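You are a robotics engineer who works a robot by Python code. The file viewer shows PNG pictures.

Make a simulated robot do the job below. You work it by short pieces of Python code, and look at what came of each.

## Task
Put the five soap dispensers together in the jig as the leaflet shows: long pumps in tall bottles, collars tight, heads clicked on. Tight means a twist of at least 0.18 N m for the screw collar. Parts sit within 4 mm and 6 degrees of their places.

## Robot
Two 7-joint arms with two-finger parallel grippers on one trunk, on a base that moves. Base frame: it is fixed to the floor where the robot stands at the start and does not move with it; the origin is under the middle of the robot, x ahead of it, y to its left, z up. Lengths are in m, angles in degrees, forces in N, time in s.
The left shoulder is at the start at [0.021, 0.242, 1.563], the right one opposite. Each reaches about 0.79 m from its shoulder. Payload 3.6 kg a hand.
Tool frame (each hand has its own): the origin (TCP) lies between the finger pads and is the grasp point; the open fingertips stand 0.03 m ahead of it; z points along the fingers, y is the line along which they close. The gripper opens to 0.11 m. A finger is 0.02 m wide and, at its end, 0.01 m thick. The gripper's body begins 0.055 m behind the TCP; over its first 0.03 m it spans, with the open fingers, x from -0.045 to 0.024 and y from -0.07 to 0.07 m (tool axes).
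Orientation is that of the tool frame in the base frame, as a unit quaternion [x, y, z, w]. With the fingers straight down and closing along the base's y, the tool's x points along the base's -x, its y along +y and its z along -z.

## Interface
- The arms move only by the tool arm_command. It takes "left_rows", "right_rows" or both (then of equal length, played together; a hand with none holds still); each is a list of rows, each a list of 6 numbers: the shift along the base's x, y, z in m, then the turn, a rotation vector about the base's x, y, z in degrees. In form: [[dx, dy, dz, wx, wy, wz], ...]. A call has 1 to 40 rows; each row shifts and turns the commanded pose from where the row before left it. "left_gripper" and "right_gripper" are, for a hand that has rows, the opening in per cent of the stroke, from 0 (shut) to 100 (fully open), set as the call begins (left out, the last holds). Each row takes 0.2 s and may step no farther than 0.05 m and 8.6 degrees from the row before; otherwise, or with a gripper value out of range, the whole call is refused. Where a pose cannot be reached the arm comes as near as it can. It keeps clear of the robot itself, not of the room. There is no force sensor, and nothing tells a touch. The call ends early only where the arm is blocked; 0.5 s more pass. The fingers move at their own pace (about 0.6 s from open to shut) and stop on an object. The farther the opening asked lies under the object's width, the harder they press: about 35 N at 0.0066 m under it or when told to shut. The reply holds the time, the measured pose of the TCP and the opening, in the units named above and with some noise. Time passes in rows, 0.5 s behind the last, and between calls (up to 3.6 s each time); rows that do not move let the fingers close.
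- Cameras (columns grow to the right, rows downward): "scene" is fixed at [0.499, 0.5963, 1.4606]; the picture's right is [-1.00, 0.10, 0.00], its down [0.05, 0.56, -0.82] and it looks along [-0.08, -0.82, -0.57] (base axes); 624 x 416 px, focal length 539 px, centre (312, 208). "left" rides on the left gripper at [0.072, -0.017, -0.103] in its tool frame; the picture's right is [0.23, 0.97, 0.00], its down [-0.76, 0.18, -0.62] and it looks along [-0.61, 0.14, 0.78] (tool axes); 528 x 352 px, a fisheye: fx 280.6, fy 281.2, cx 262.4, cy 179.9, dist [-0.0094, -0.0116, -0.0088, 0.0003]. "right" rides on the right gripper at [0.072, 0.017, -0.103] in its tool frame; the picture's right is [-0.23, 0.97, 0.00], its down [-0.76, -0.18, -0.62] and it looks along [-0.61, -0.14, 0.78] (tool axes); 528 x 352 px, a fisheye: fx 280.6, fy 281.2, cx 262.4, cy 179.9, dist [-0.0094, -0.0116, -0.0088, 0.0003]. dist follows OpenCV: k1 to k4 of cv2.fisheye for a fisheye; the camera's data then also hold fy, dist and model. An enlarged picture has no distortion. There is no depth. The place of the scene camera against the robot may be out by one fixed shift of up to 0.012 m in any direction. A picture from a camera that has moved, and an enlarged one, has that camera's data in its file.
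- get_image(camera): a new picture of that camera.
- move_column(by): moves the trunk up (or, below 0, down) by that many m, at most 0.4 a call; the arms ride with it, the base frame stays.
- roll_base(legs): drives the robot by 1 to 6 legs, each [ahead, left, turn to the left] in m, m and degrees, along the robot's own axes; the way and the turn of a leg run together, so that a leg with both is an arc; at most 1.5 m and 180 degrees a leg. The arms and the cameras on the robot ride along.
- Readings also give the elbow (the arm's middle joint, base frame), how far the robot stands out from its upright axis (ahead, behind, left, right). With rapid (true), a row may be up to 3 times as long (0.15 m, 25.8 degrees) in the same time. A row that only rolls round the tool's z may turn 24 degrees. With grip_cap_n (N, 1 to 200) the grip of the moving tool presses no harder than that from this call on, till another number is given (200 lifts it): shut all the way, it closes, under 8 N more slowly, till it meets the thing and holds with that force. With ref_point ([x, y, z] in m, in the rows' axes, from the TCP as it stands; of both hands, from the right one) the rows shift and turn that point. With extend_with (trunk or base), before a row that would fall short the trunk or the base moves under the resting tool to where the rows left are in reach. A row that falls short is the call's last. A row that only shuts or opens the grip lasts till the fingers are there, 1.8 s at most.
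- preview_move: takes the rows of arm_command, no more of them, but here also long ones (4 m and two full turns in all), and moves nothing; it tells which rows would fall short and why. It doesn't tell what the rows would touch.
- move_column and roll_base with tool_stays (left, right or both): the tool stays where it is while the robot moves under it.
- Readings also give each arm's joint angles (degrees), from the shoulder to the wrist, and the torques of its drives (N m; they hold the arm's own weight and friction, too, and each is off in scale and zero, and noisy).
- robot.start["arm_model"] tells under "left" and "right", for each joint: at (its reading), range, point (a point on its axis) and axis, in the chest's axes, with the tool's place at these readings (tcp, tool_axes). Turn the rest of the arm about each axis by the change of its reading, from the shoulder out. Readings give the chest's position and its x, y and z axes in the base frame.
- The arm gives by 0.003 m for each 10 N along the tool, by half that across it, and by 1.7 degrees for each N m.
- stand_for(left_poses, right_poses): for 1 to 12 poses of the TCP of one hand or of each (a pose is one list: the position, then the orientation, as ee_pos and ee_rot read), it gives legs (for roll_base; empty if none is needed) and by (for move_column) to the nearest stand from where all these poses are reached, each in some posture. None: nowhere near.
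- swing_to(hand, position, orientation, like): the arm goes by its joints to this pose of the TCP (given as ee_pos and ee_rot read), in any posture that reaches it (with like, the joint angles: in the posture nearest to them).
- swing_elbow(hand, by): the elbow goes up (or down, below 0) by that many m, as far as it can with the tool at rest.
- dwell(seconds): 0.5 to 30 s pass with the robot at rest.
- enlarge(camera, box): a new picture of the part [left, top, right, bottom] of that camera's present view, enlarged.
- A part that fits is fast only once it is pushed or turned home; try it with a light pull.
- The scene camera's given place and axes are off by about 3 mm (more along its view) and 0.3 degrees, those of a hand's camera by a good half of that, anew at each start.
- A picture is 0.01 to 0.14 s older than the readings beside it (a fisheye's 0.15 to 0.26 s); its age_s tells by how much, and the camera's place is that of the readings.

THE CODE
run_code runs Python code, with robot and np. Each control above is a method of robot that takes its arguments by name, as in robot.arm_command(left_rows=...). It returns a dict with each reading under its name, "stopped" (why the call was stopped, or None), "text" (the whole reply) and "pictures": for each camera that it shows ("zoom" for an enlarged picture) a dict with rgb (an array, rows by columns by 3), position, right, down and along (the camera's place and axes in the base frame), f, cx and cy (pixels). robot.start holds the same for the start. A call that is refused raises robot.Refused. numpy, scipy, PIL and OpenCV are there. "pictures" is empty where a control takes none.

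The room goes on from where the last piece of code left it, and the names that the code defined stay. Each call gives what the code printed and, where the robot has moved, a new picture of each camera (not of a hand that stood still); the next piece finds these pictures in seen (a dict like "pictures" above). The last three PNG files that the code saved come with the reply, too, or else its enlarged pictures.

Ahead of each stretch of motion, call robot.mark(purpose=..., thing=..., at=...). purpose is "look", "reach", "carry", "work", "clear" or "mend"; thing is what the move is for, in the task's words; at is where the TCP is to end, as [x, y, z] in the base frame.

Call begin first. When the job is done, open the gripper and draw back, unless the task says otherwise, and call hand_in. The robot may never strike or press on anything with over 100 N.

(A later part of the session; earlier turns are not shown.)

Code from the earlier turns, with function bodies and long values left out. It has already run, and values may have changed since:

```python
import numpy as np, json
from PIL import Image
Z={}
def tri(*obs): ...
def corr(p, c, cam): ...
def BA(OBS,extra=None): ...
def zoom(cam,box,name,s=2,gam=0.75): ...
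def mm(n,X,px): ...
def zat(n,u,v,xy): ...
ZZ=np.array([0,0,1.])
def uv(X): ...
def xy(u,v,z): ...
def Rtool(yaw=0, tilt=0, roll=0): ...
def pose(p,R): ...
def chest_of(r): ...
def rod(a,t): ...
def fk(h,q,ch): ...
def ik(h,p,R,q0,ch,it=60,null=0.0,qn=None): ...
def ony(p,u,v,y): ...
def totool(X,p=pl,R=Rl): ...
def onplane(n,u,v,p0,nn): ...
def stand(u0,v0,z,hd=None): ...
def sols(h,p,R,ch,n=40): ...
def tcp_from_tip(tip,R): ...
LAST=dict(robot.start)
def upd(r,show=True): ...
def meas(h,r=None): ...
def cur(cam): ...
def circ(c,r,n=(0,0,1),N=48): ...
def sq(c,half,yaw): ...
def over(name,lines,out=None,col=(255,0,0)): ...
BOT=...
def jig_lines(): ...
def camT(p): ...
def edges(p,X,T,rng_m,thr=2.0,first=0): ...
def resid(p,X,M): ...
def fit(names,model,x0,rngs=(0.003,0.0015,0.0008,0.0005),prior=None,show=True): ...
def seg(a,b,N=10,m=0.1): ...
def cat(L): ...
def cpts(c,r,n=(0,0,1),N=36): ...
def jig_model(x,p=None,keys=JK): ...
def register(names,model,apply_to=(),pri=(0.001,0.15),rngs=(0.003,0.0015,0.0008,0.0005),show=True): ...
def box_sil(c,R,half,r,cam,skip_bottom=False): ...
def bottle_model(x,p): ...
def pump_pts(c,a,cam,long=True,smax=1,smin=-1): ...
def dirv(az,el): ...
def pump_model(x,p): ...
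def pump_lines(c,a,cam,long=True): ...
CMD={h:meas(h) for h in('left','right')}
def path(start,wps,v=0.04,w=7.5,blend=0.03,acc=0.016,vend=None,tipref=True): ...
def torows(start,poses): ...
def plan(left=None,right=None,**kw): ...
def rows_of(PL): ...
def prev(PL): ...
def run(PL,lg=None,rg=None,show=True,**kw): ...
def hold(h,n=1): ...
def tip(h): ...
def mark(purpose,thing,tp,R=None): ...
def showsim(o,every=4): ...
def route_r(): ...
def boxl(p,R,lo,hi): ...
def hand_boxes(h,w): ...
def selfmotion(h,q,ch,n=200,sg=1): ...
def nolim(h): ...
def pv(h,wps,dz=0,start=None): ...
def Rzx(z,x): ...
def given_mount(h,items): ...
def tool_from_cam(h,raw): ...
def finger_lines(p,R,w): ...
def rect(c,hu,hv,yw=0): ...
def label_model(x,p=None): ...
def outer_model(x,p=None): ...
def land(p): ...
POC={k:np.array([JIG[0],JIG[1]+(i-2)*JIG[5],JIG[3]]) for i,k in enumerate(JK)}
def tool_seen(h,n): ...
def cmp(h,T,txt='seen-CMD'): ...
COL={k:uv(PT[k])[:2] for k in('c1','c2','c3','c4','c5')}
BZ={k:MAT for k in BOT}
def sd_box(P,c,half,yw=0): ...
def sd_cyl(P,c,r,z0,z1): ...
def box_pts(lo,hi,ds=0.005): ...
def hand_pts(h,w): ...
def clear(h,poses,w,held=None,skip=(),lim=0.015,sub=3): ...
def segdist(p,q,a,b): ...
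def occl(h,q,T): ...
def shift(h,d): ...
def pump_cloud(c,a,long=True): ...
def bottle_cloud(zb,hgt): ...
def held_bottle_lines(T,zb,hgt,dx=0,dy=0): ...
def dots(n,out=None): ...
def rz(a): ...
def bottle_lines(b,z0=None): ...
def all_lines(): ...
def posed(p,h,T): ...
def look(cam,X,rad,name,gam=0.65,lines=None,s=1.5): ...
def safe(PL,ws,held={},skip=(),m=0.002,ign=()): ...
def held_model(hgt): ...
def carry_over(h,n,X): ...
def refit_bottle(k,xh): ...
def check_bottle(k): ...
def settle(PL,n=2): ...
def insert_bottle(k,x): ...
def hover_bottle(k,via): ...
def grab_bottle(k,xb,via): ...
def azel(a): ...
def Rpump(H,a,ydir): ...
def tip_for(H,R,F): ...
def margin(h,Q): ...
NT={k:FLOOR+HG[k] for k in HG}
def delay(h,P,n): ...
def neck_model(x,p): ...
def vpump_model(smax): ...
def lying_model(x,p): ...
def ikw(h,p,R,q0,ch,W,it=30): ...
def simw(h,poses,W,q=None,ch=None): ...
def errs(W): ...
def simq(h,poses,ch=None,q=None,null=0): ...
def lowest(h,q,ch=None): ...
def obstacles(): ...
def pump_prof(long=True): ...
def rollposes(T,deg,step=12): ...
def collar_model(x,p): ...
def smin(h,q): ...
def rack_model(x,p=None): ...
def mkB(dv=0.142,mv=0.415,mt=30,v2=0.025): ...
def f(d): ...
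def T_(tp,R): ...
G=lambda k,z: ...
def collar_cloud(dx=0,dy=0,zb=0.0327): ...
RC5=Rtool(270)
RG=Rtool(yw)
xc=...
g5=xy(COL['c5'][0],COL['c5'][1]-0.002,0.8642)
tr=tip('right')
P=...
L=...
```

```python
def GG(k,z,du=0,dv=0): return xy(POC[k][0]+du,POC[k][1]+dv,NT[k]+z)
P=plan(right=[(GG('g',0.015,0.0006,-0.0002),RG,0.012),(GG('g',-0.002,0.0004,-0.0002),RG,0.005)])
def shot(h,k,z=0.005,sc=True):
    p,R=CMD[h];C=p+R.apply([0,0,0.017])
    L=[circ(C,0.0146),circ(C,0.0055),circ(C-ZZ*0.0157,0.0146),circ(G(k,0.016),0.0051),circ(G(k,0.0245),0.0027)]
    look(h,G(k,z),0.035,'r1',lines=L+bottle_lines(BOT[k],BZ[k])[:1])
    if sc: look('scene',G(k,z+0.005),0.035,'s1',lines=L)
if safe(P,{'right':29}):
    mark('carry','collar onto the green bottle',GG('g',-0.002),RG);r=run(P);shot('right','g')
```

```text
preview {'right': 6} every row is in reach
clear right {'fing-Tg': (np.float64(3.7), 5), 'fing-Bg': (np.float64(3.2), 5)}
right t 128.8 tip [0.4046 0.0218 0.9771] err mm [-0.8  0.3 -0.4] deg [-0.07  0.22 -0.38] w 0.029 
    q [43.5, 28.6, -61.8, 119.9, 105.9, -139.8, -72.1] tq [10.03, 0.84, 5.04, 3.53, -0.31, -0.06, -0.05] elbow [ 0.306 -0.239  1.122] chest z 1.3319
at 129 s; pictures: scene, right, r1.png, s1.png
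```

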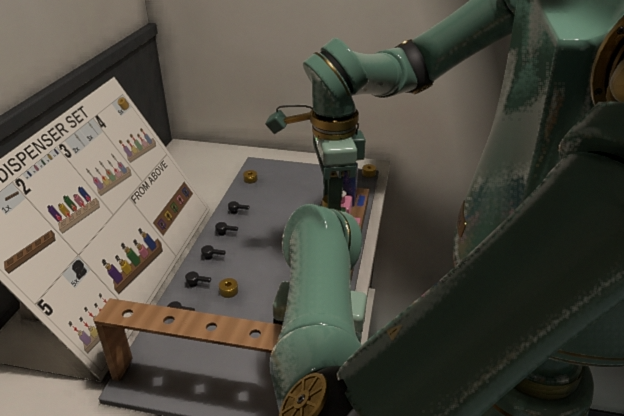

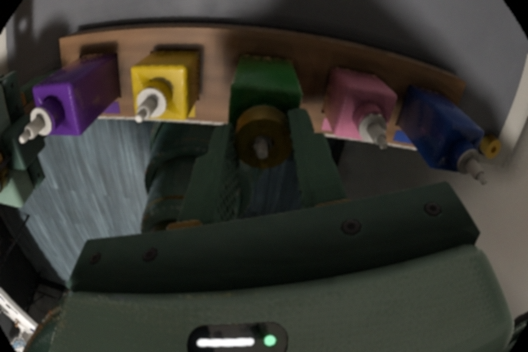

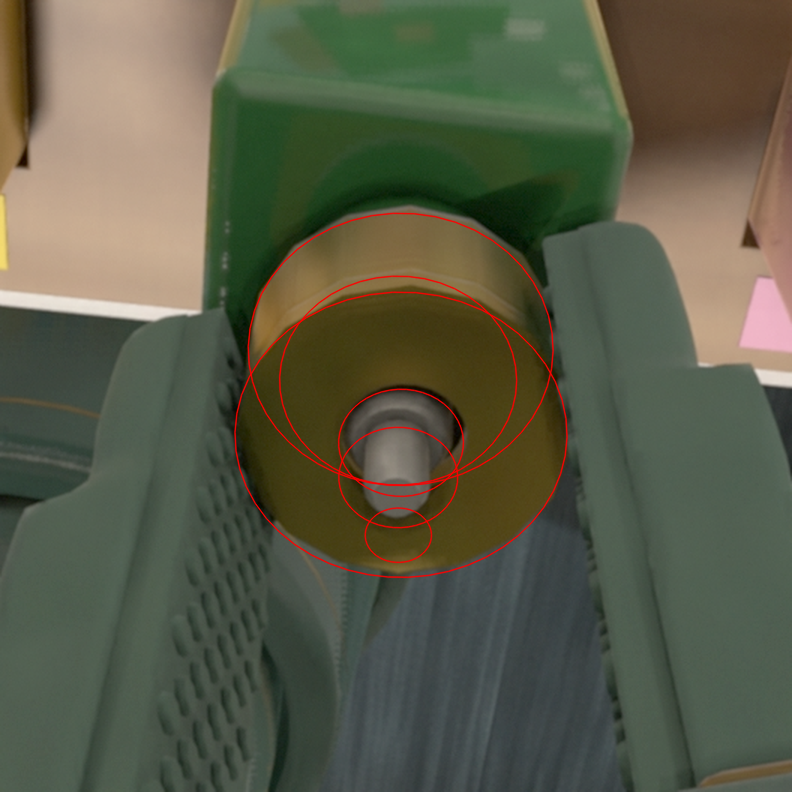

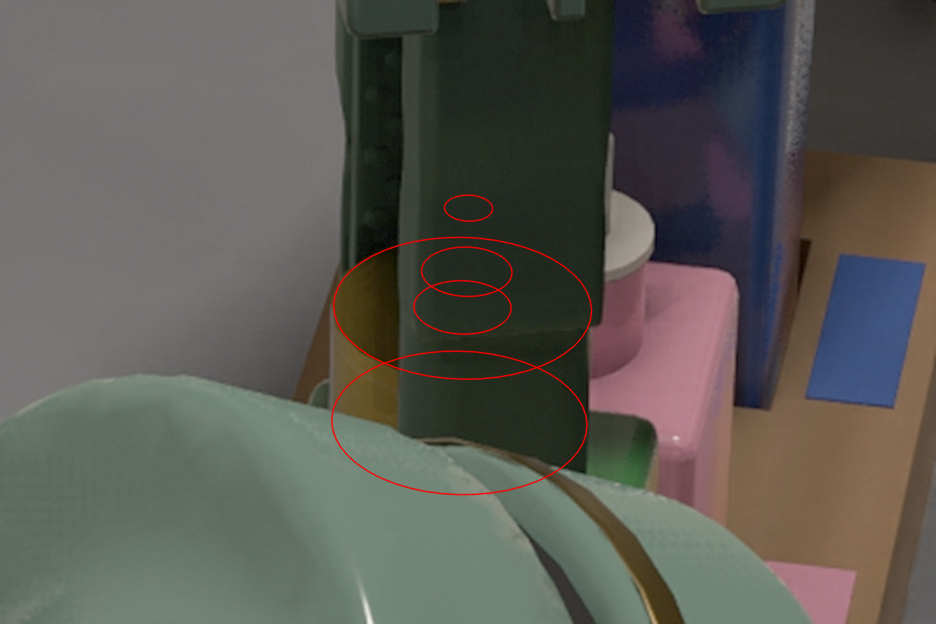

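```python
p,R=CMD['right'];C=p+R.apply([0,0,0.017])
L=[circ(C,0.0146),circ(C,0.0055),circ(G('g',0.016),0.0051),circ(G('g',0.0245),0.0027)]
look('right',G('g',0.0),0.04,'r1',lines=L+bottle_lines(BOT['g'],BZ['g']))
L2=sum([[circ(G(k,0.002),0.01025),circ(G(k,0.016),0.0051),circ(G(k,0.0245),0.0027)]+bottle_lines(BOT[k],BZ[k]) for k in 'yp'],[])
look('right',G('y',0.0),0.04,'r2',lines=L2);look('right',G('p',0.0),0.04,'r3',lines=L2)
```

```text
at 129 s; pictures: r1.png, r2.png, r3.png
```

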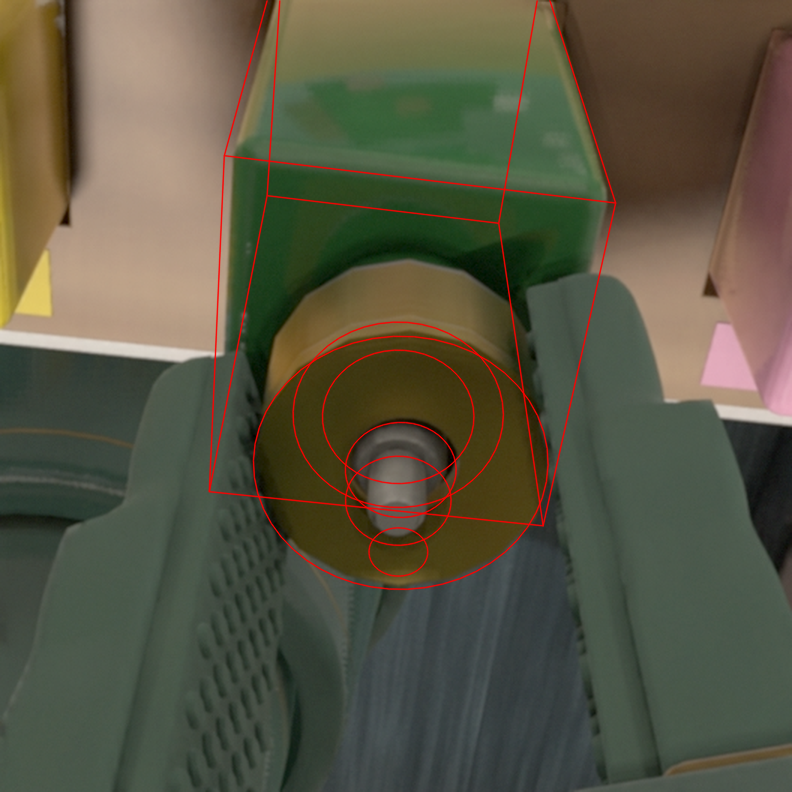

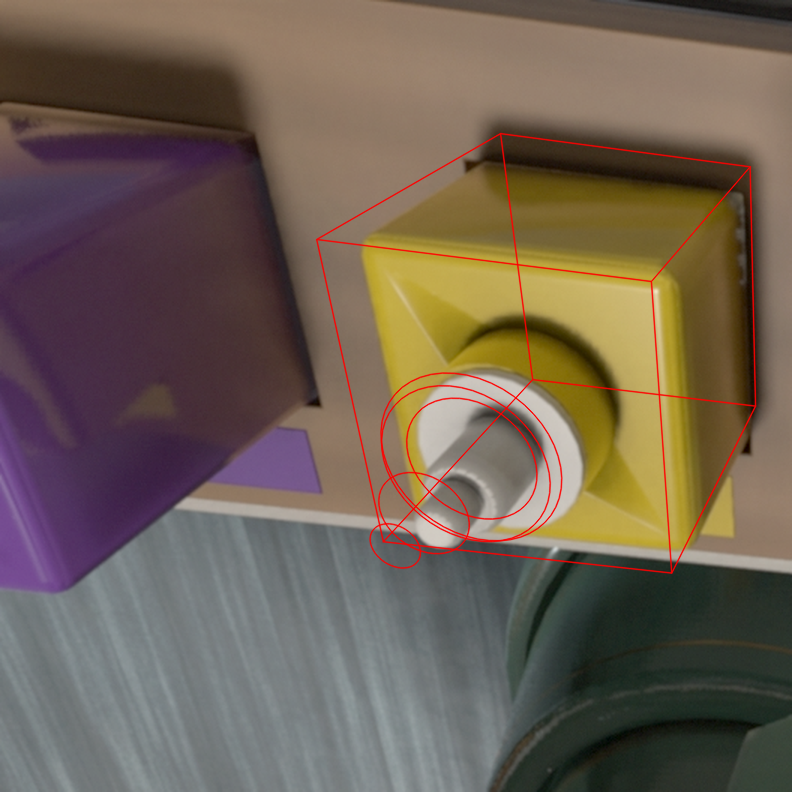

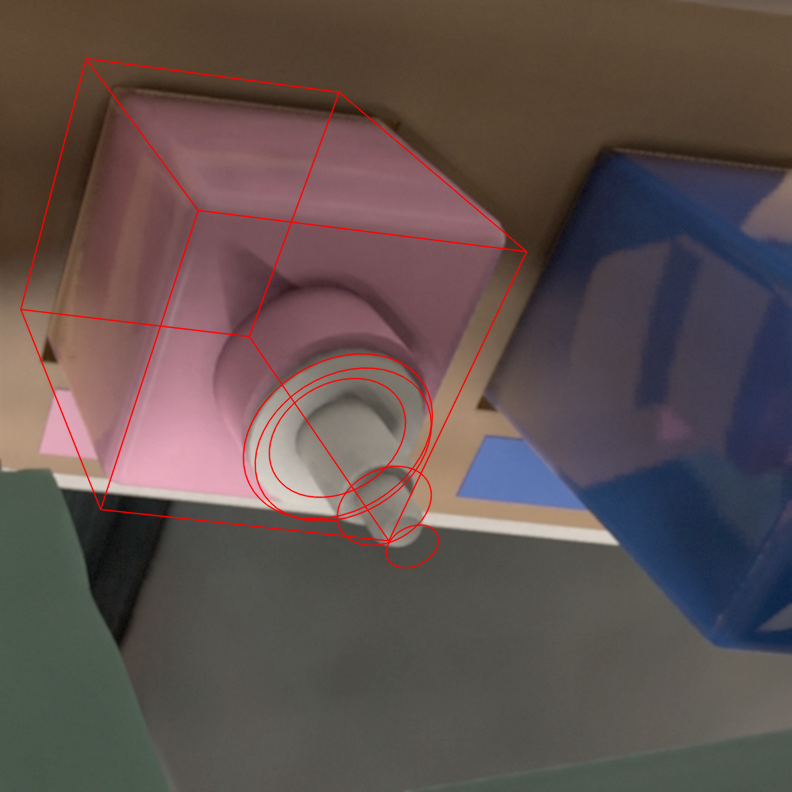

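```python
P=plan(right=[(GG('g',-0.008,0.0004,-0.0002),RG,0.003)])
mark('carry','collar onto the green bottle',GG('g',-0.008),RG);r=run(P);shot('right','g')
```

```text
right t 129.6 tip [0.4045 0.0221 0.9769] err mm [-0.9  0.6  5.4] deg [-0.04  0.11 -0.38] w 0.029 
    q [43.3, 28.5, -61.7, 119.6, 105.6, -139.7, -72.5] tq [5.64, 1.74, 1.77, 0.14, -0.38, 0.1, -0.05] elbow [ 0.309 -0.24   1.124] chest z 1.3321
at 130 s; pictures: scene, r1.png, s1.png
```

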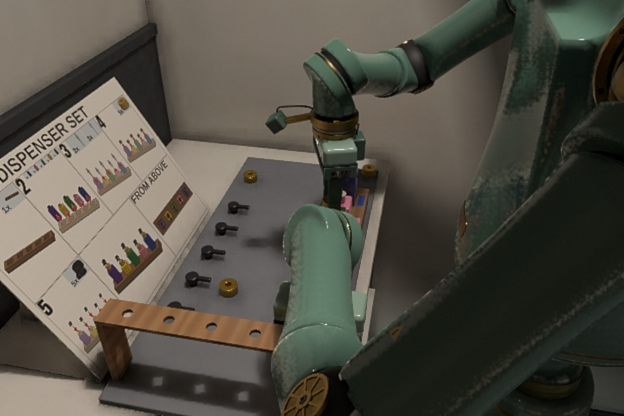

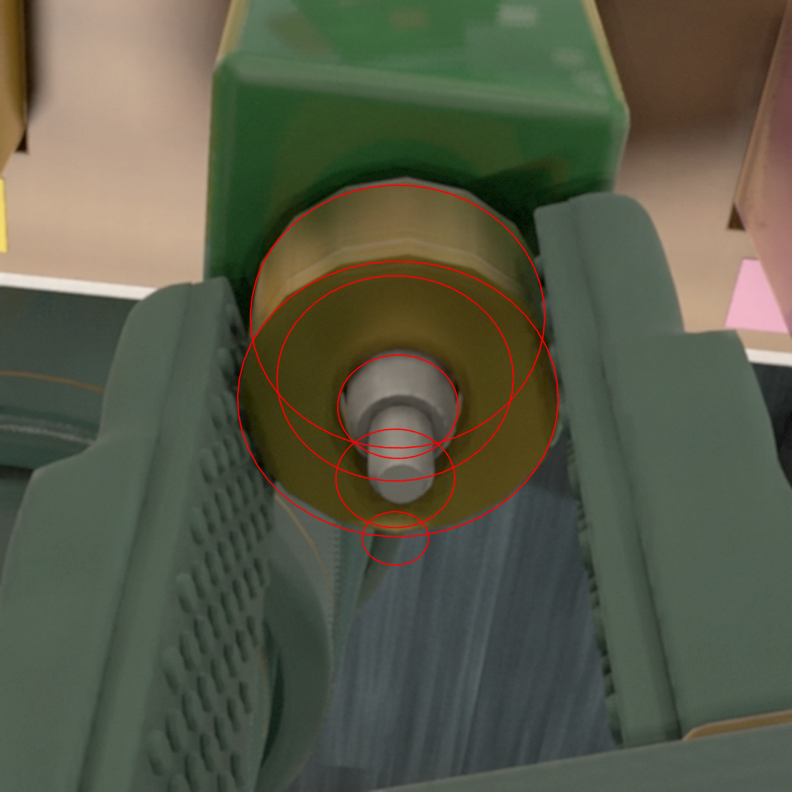

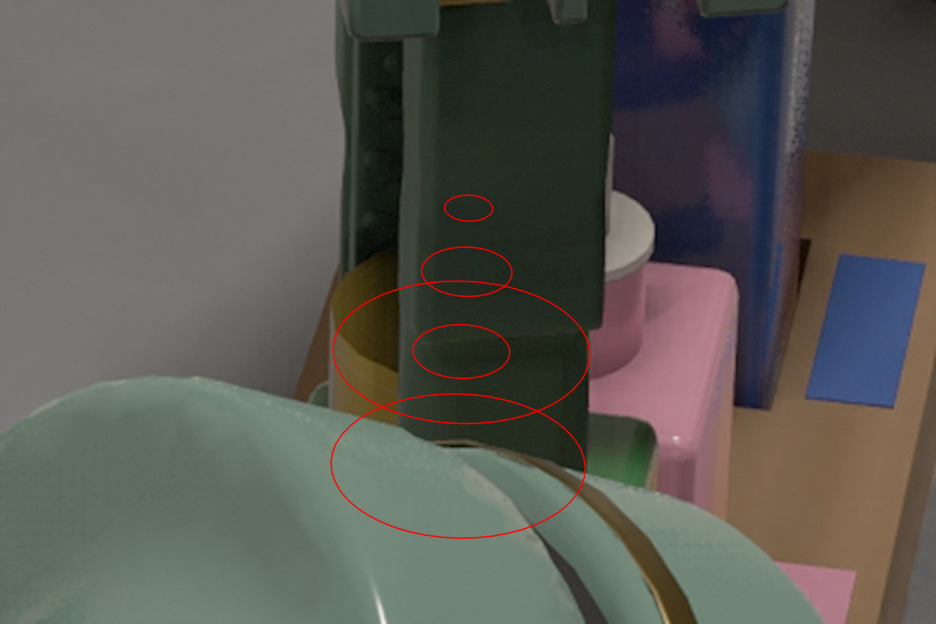

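```python
def st(h,r=None):
    r=r or LAST;p,R=meas(h,r);e=uv(p-CMD[h][0])*1000;er=uv((R*CMD[h][1].inv()).as_rotvec(degrees=True));tq=r[h+'_joint torques']
    print('t',r['t'],'ztip %.4f'%(p+R.apply([0,0,0.03]))[2],'err',np.round(e,1),'rot',np.round(er,2),'w',r[h+'_grip_width'],'q7',r[h+'_joint angles'][6],'tq1',tq[0],'tq4',tq[3],'tq7',tq[6],'elb',np.round(uv(r[h+'_elbow']),3));return e,er,tq
mark('work','screw the collar tight on the green bottle',GG('g',-0.008),RG)
T0=(CMD['right'][0]+ZZ*0.002,rz(-8)*CMD['right'][1])
P={'right':[T0]+rollposes(T0,-52,18)}
if prev(P):
    r=run(P,rg=0,show=False,grip_cap_n=15);st('right');shot('right','g')
```

```text
preview {'right': 4} every row is in reach
t 130.8 ztip 0.9779 err [0.1 0.4 4.4] rot [ 0.11 -0.02  0.34] w 0.0292 q7 -15.0 tq1 8.27 tq4 1.94 tq7 0.04 elb [ 0.317 -0.25   1.145]
at 131 s; pictures: scene, right, r1.png, s1.png
```

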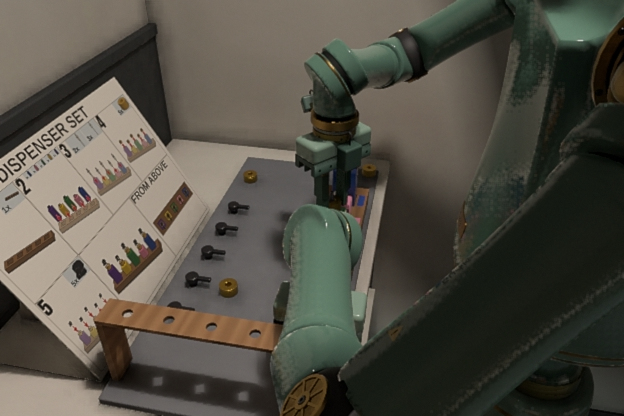

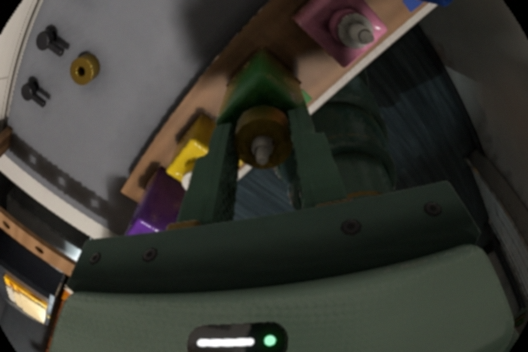

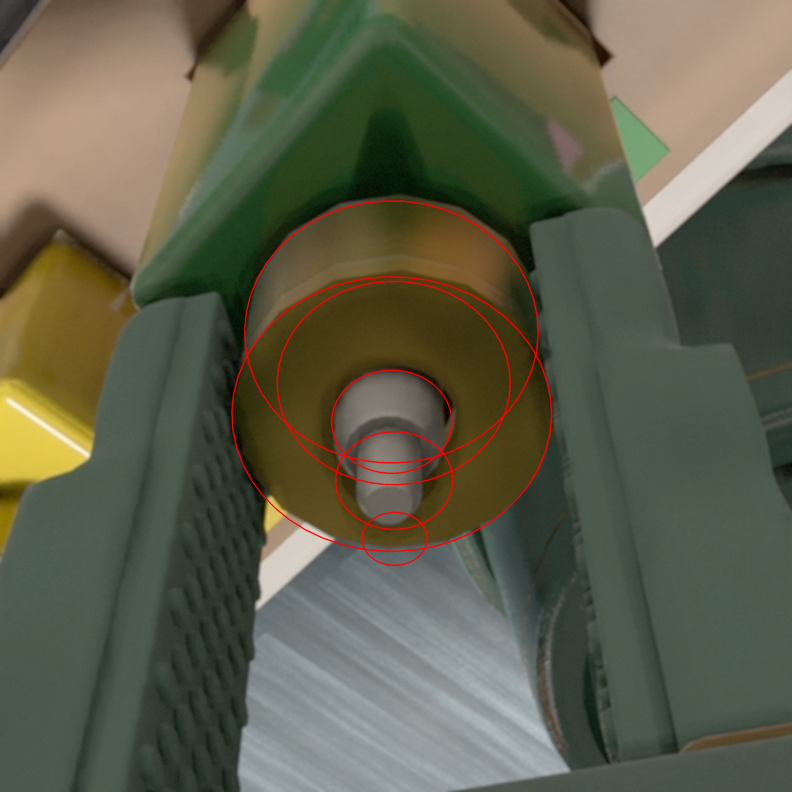

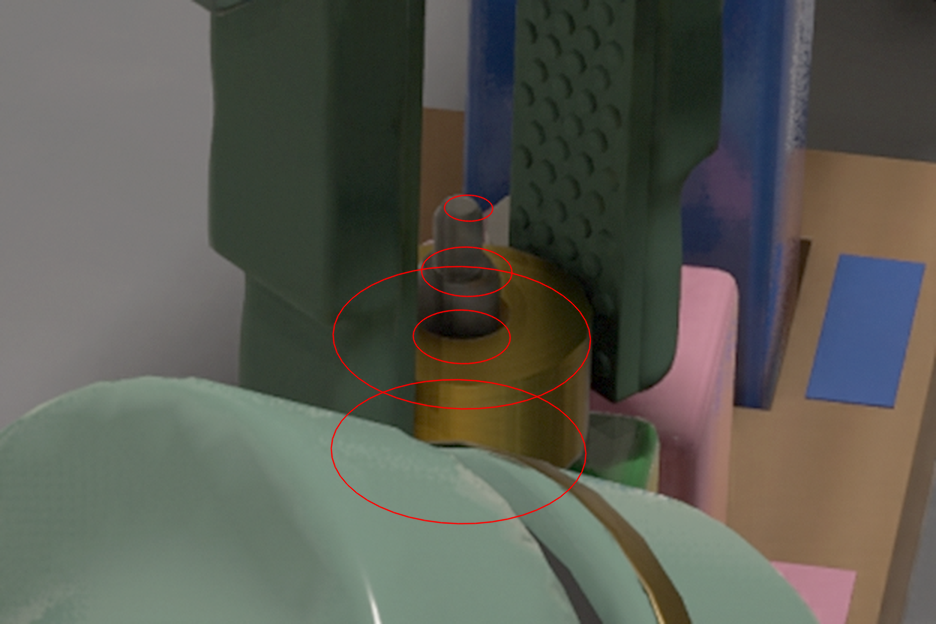

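```python
def ctop(k,name='s1'):
    return fit([name],lambda x,p:cat([cpts(xy(*x[:3]),0.0146,N=48),cpts(xy(*x[:3]),0.0055)]),[POC[k][0],POC[k][1],NT[k]+0.009],rngs=(0.002,0.001,0.0005),prior=[0.002,0.0002,1])
ctop('g')
for i in range(3):
    P={'right':rollposes(CMD['right'],-60,20)}
    S=simq('right',P['right'])
    if S[-1][0][6]>169 or not prev(P): break
    r=run(P,show=False);e,er,tq=st('right');look('scene',G('g',0.01),0.035,'s%d'%(i+2),lines=[circ(G('g',0.0105),0.0146)])
    if tq[6]>0.17: break
```

```text
fit ['s1'] [0.4055 0.0217 0.99  ] n 64 inl 0.89 med 0.07mm
preview {'right': 3} every row is in reach
t 131.9 ztip 0.9774 err [0.1 0.5 3.9] rot [ 0.09 -0.08 -0.11] w 0.0292 q7 43.9 tq1 9.58 tq4 2.26 tq7 0.03 elb [ 0.327 -0.256  1.155]
preview {'right': 3} every row is in reach
t 132.8 ztip 0.9780 err [-1.   0.9  4.5] rot [-0.18 -0.18  0.19] w 0.0292 q7 102.7 tq1 10.27 tq4 2.25 tq7 0.06 elb [ 0.333 -0.254  1.173]
preview {'right': 3} every row is in reach
t 133.9 ztip 0.9776 err [-1.2  0.4  4.1] rot [-0.14 -0.09  0.08] w 0.0292 q7 161.8 tq1 10.23 tq4 1.41 tq7 0.04 elb [ 0.343 -0.258  1.18 ]
at 134 s; pictures: scene, right, s2.png, s3.png, s4.png
```

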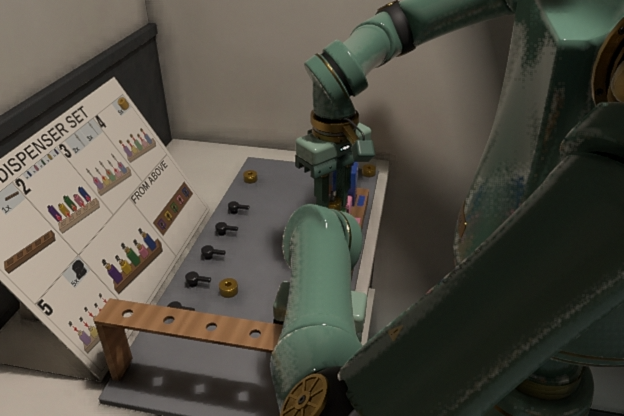

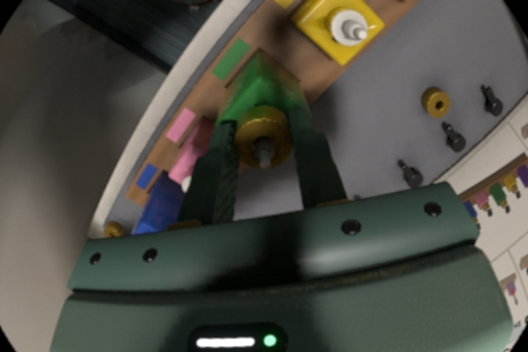

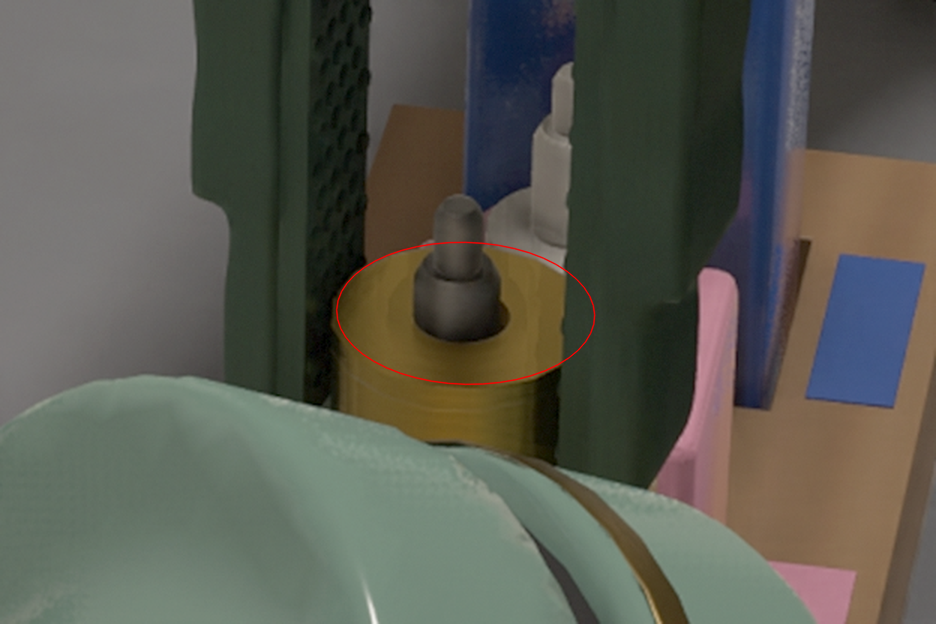

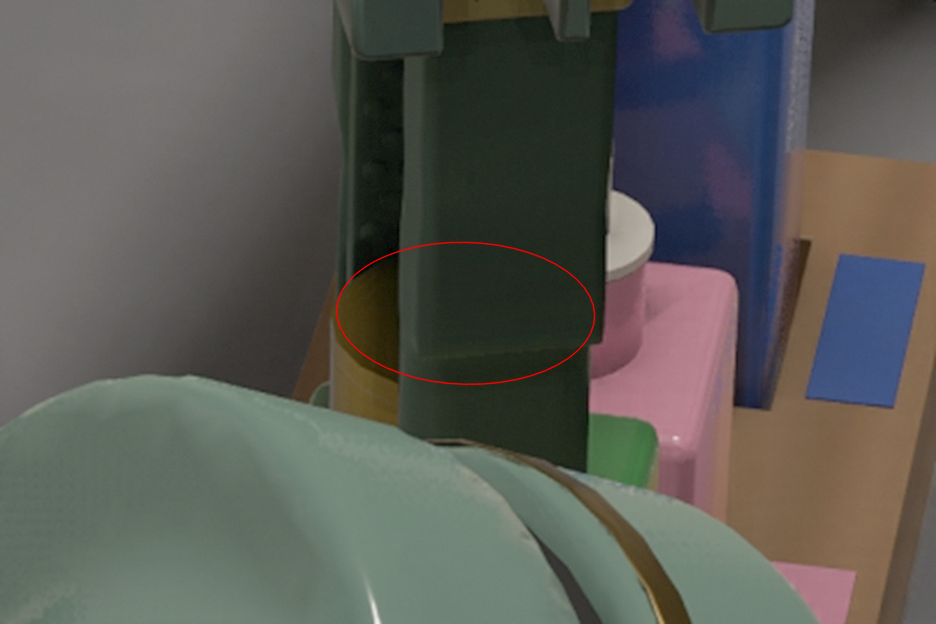

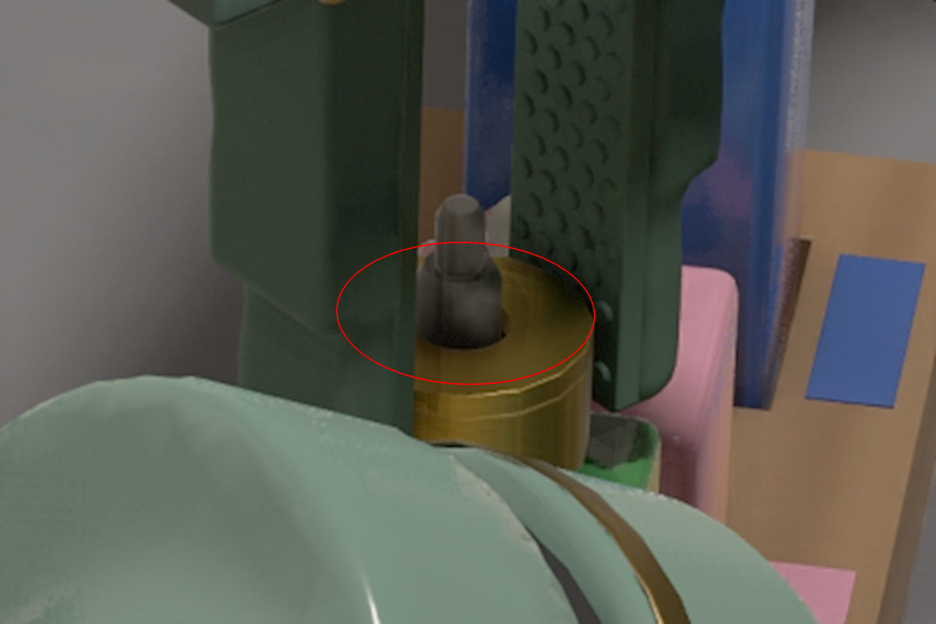

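```python
for n in('s1','s2','s4'): ctop('g',n)
print(np.degrees((CMD['right'][1]*Rtool(0).inv()).as_rotvec()))
Tb=rollposes(CMD['right'],325,24);S=simq('right',Tb);print(np.round(S[-1][0]),np.round(S[-1][3],3))
Tf=rollposes(Tb[-1],-325,24);S2=simq('right',Tf,q=S[-1][0]);print(np.round(S2[-1][0]),np.round(S2[-1][3],3))
print(robot.preview_move(**rows_of({'right':Tb}))['text'])
```

```text
fit ['s1'] [0.4055 0.0217 0.99  ] n 64 inl 0.89 med 0.07mm
fit ['s2'] [0.4056 0.0217 0.9895] n 68 inl 0.96 med 0.07mm
fit ['s4'] [0.4054 0.0217 0.9885] n 65 inl 0.86 med 0.12mm
[  0.   0. -40.]
[  33.   23.  -50.  119.  111. -159. -151.] [ 0.272 -0.211  1.084]
[  60.   34.  -81.  119.  100. -116.  161.] [ 0.341 -0.261  1.185]
every row is in reach
at 134 s; pictures: scene
```

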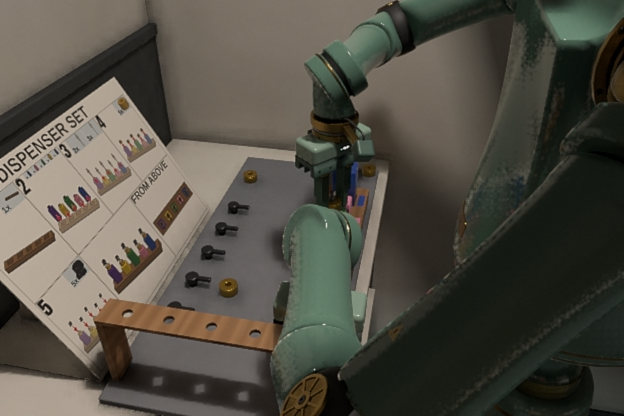

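```python
def screwposes(T,deg,step=22.5,pitch=0.003):
    n=int(np.ceil(abs(deg)/step-1e-9));return [(T[0]+ZZ*pitch*deg*i/n/360,rz(deg*i/n)*T[1]) for i in range(1,n+1)]
mark('work','screw the collar tight on the green bottle',GG('g',-0.009),RG)
P={'right':[CMD['right']]+rollposes(CMD['right'],315,22.5)}
r=run(P,rg=40,show=False);st('right')
r=run(hold('right',1),rg=0,show=False);st('right')
look('scene',G('g',0.01),0.035,'s1',lines=[circ(G('g',0.009),0.0146)])
try:
    P={'right':screwposes(CMD['right'],-135)};r=run(P,show=False);st('right')
except robot.Refused as e: print('refused',e)
look('scene',G('g',0.01),0.035,'s2',lines=[circ(G('g',0.009),0.0146)])
```

```text
t 137.5 ztip 0.9739 err [1.7 0.7 0.4] rot [-0.13  0.22  0.03] w 0.0401 q7 -148.0 tq1 10.67 tq4 4.0 tq7 0.04 elb [ 0.303 -0.235  1.117]
t 138.5 ztip 0.9739 err [1.2 0.5 0.4] rot [-0.06  0.32  0.03] w 0.0291 q7 -148.0 tq1 11.12 tq4 3.52 tq7 -0.03 elb [ 0.303 -0.235  1.117]
t 140.1 ztip 0.9733 err [ 0.7 -0.9  0.9] rot [-0.29  0.29 -0.02] w 0.0291 q7 -17.0 tq1 12.06 tq4 2.91 tq7 -0.01 elb [ 0.326 -0.254  1.154]
at 140 s; pictures: scene, right, s1.png, s2.png
```

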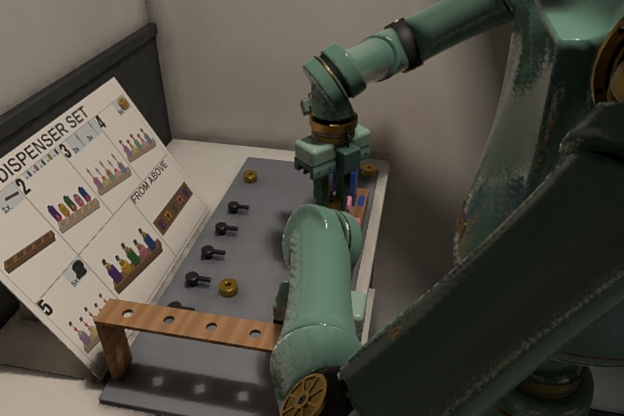

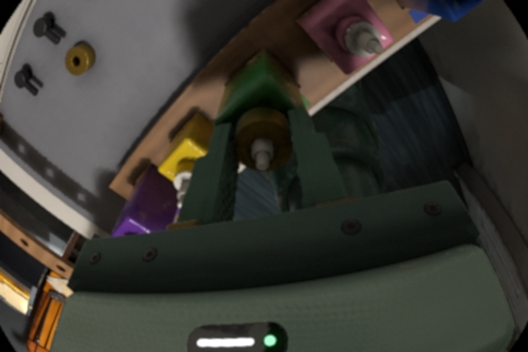

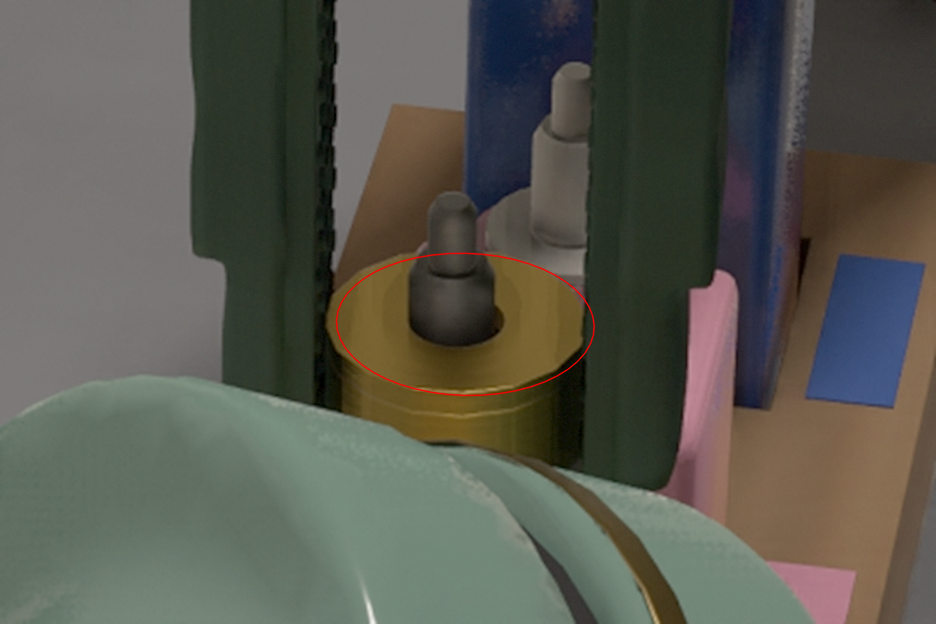

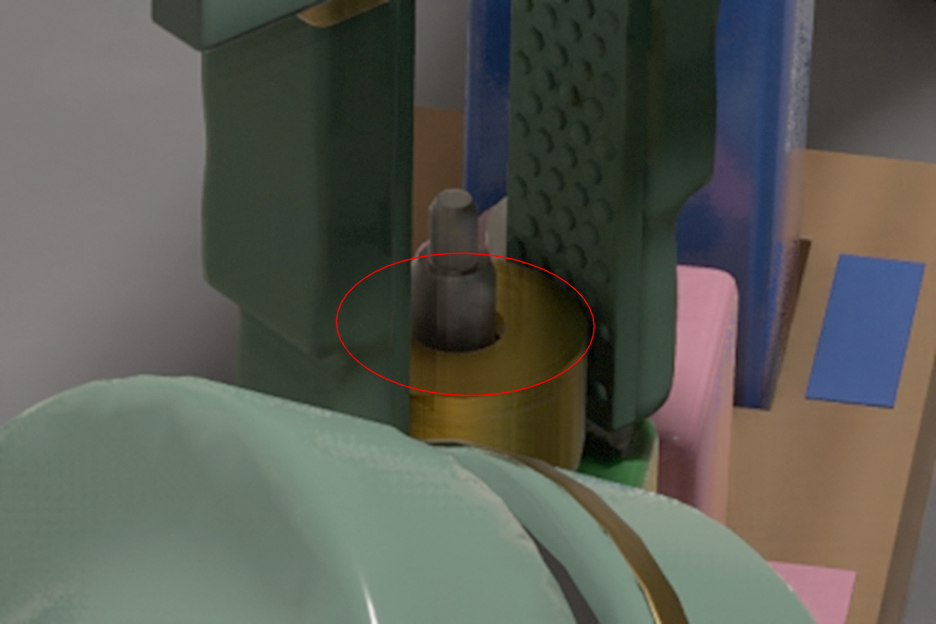

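```python
tot=375
for i,d in enumerate((67.5,67.5,45)):
    P={'right':screwposes(CMD['right'],-d)}
    r=run(P,show=False);tot+=d;print(tot,end=' ');e,er,tq=st('right');look('scene',G('g',0.01),0.035,'s%d'%(i+2),lines=[circ(G('g',0.009),0.0146)])
    if tq[6]>0.17: break
```

```text
442.5 t 141.1 ztip 0.9729 err [ 0.1 -0.1  1.1] rot [-0.16  0.   -0.26] w 0.0291 q7 49.6 tq1 11.84 tq4 2.95 tq7 -0.04 elb [ 0.334 -0.257  1.171]
510.0 t 142.1 ztip 0.9728 err [0.4 0.3 1.5] rot [-0.04  0.22 -0.08] w 0.0291 q7 115.9 tq1 12.45 tq4 2.7 tq7 0.06 elb [ 0.34  -0.261  1.186]
555.0 t 143.0 ztip 0.9712 err [ 1.4 -0.   0.3] rot [-0.09  0.13 -0.43] w 0.0291 q7 160.8 tq1 12.01 tq4 2.31 tq7 0.01 elb [ 0.348 -0.26   1.191]
at 143 s; pictures: scene, right, s2.png, s3.png, s4.png
```

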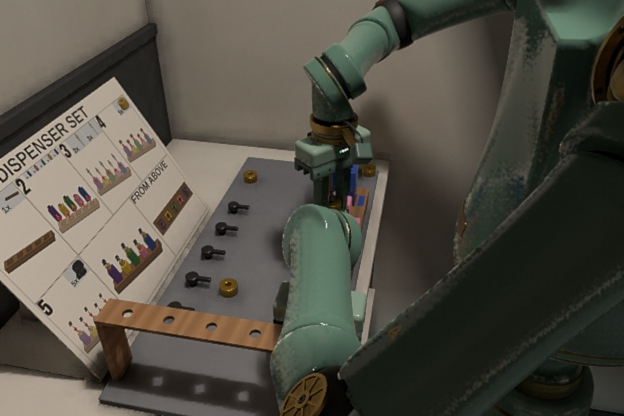

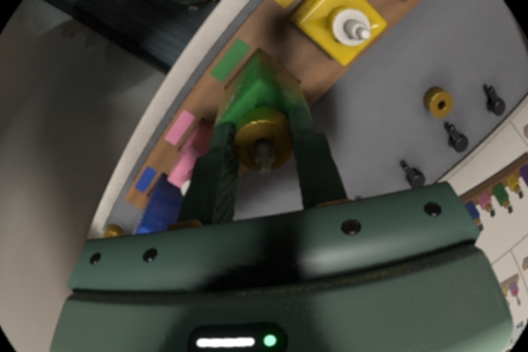

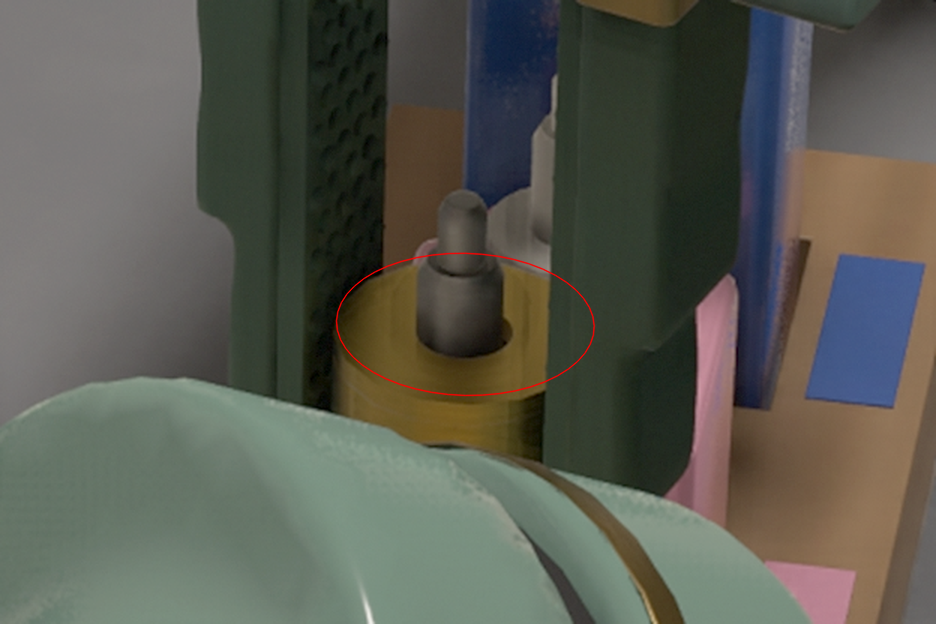

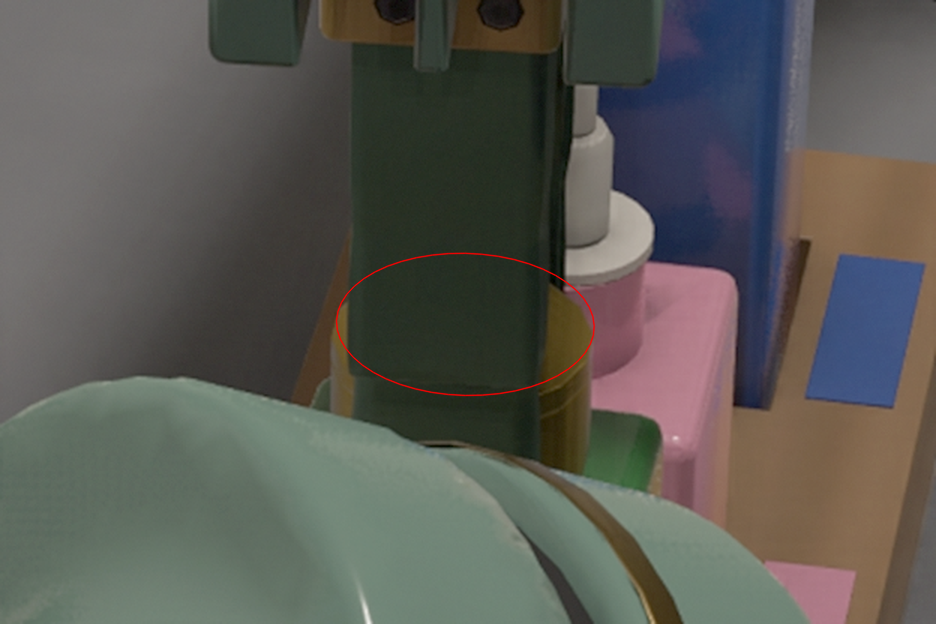

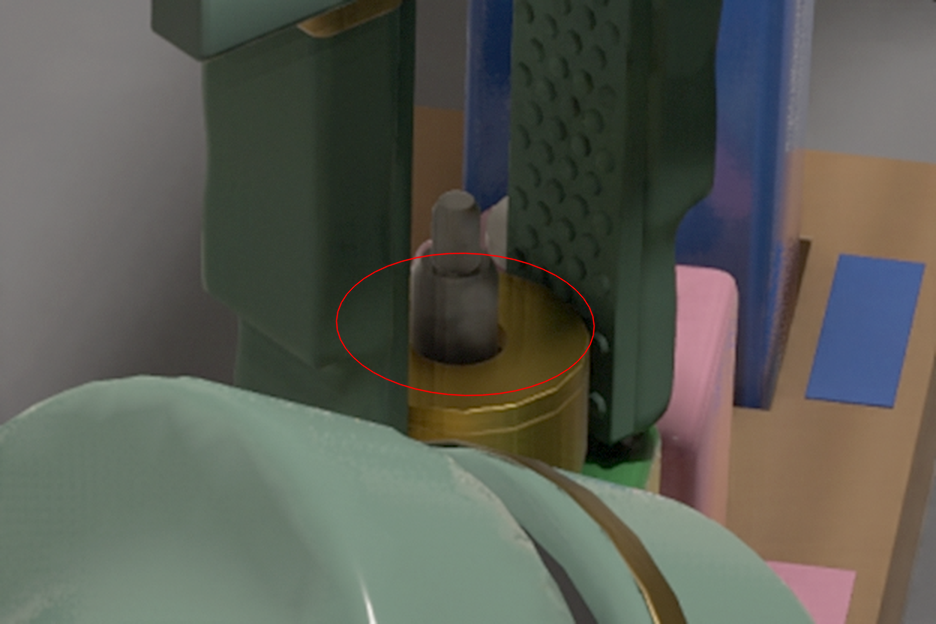

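```python
ctop('g','s4')
P={'right':[CMD['right']]+[(p+ZZ*0.001*(i+1)/12,R) for i,(p,R) in enumerate(rollposes(CMD['right'],270,22.5))]}
r=run(P,rg=40,show=False);st('right')
r=run(hold('right',1),rg=0,show=False);st('right')
for i,d in enumerate((112.5,30,30,30)):
    P={'right':screwposes(CMD['right'],-d)}
    r=run(P,show=False);tot+=d;print(tot,end=' ');e,er,tq=st('right')
    look('scene',G('g',0.01),0.035,'s%d'%(i+2),lines=[circ(G('g',0.005),0.0146)]);look('right',G('g',0.0),0.03,'r%d'%(i+2))
    if tq[6]>0.13: break
```

```text
fit ['s4'] [0.4059 0.0217 0.9864] n 68 inl 0.82 med 0.12mm
t 146.3 ztip 0.9722 err [-0.2  0.8  0.3] rot [0.1  0.06 0.2 ] w 0.0402 q7 -105.2 tq1 11.54 tq4 4.08 tq7 0.01 elb [ 0.305 -0.244  1.128]
t 147.2 ztip 0.9731 err [ 2.1 -0.8  1.2] rot [-0.03  0.25 -0.16] w 0.0293 q7 -105.1 tq1 11.65 tq4 3.9 tq7 0.02 elb [ 0.308 -0.241  1.128]
667.5 t 148.6 ztip 0.9724 err [0.5 0.2 1.5] rot [-0.21  0.09 -0.15] w 0.0293 q7 4.8 tq1 12.23 tq4 3.04 tq7 0.04 elb [ 0.326 -0.256  1.16 ]
697.5 t 149.5 ztip 0.9722 err [0.8 0.6 1.5] rot [ 0.14  0.18 -0.08] w 0.0293 q7 34.5 tq1 12.36 tq4 3.1 tq7 0.02 elb [ 0.328 -0.256  1.162]
727.5 t 150.4 ztip 0.9723 err [0.4 0.6 1.9] rot [-0.05  0.25  0.21] w 0.0293 q7 63.8 tq1 12.53 tq4 3.25 tq7 0.11 elb [ 0.333 -0.255  1.172]
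757.5 t 151.2 ztip 0.9713 err [0.4 0.3 1.1] rot [ 0.06  0.15 -0.08] w 0.029 q7 93.5 tq1 12.66 tq4 2.95 tq7 0.16 elb [ 0.338 -0.261  1.177]
at 151 s; pictures: scene, right, s3.png, s4.png, s5.png
```

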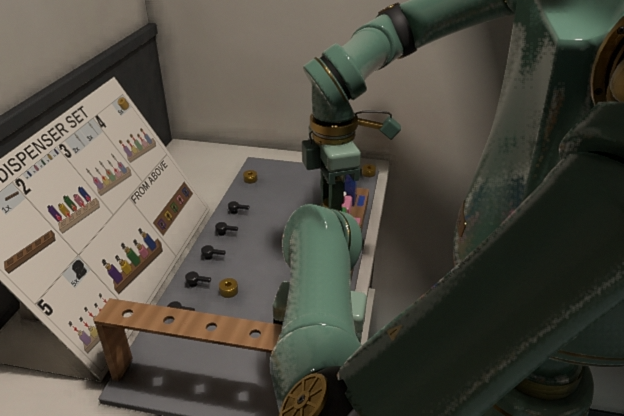

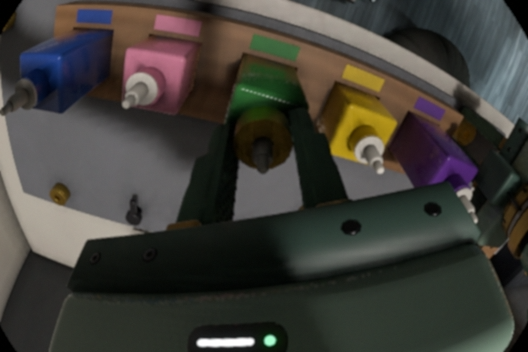

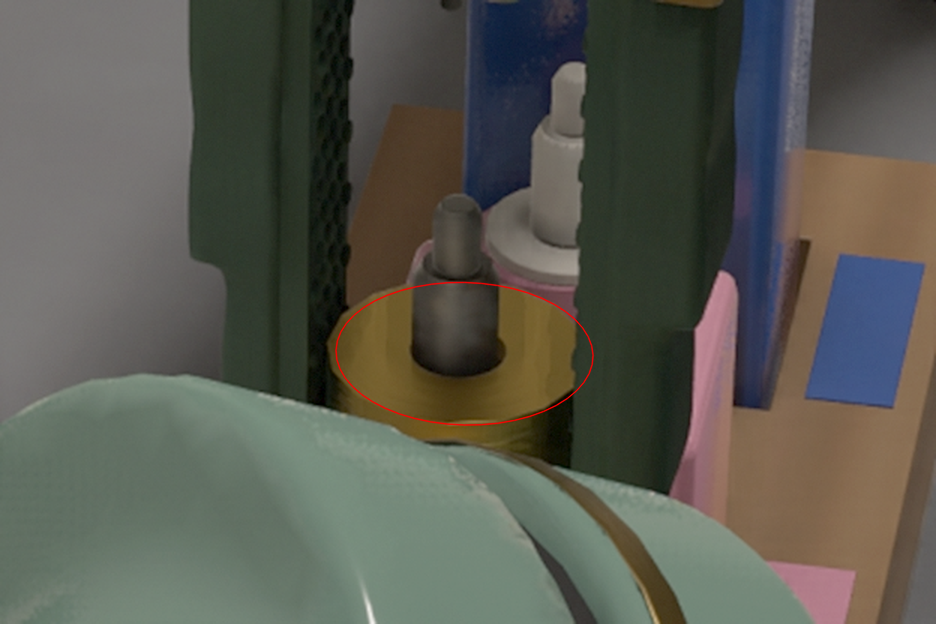

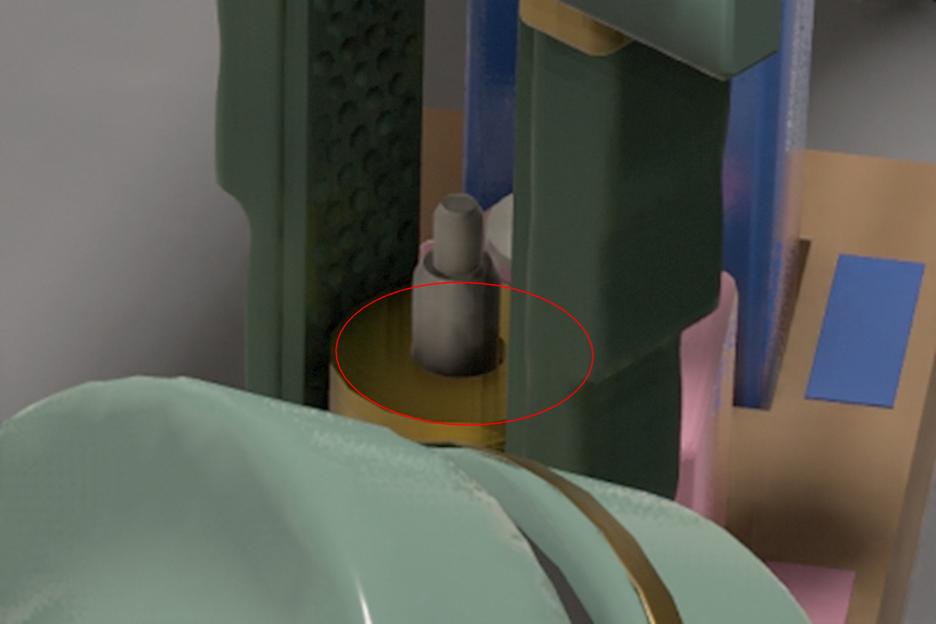

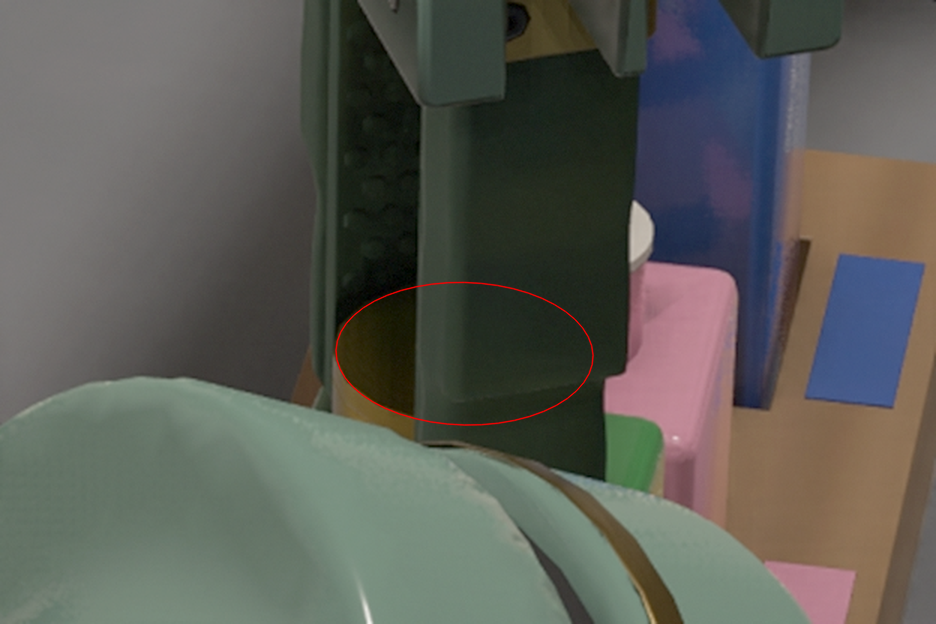

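```python
def tqavg(h,n=12):
    A=[]
    for i in range(n):
        r=robot.get_image(camera='scene');A.append(r[h+'_joint torques']+[r[h+'_grip_width']*1000,r['t']])
    A=np.array(A);print(h,'tq mean',np.round(A.mean(0),3),'sd7 %.3f'%A[:,6].std(),A[:,6]);return A.mean(0)
tqavg('right')
def strip(names,out,gam=0.55):
    ims=[np.array(Image.fromarray((255*(Z[n]['rgb']/255.)**gam).astype(np.uint8)).resize((600,600),Image.LANCZOS)) for n in names]
    while len(ims)%2: ims.append(ims[-1]*0)
    Image.fromarray(np.vstack([np.hstack(ims[i:i+2]) for i in range(0,len(ims),2)])).save(out+'.png')
strip(['r2','r3','r4','r5'],'a1')
```

```text
Traceback (most recent call last):
  File "code119", line 6, in <module>
    tqavg('right')
    ~~~~~^^^^^^^^^
  File "code119", line 4, in tqavg
    r=robot.get_image(camera='scene');A.append(r[h+'_joint torques']+[r[h+'_grip_width']*1000,r['t']])
                                               ~^^^^^^^^^^^^^^^^^^^^
KeyError: 'right_joint torques'
at 151 s; pictures: none, as the robot has not moved
```

```python
r=robot.get_image(camera='scene');print(r.keys(),r['text'][:400])
r=robot.preview_move(right_rows=[[0,0,0,0,0,0]]);print(r.keys())
def strip(names,out,gam=0.55):
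    ims=[np.array(Image.fromarray((255*(Z[n]['rgb']/255.)**gam).astype(np.uint8)).resize((600,600),Image.LANCZOS)) for n in names]
    while len(ims)%2: ims.append(ims[-1]*0)
    Image.fromarray(np.vstack([np.hstack(ims[i:i+2]) for i in range(0,len(ims),2)])).save(out+'.png')
strip(['r2','r3','r4','r5'],'a1')
```

```text
dict_keys(['stopped', 'text', 'taken', 'pictures']) taken
dict_keys(['stopped', 'text', 'every row is in reach', 'pictures'])
at 151 s; pictures: scene, a1.png
```

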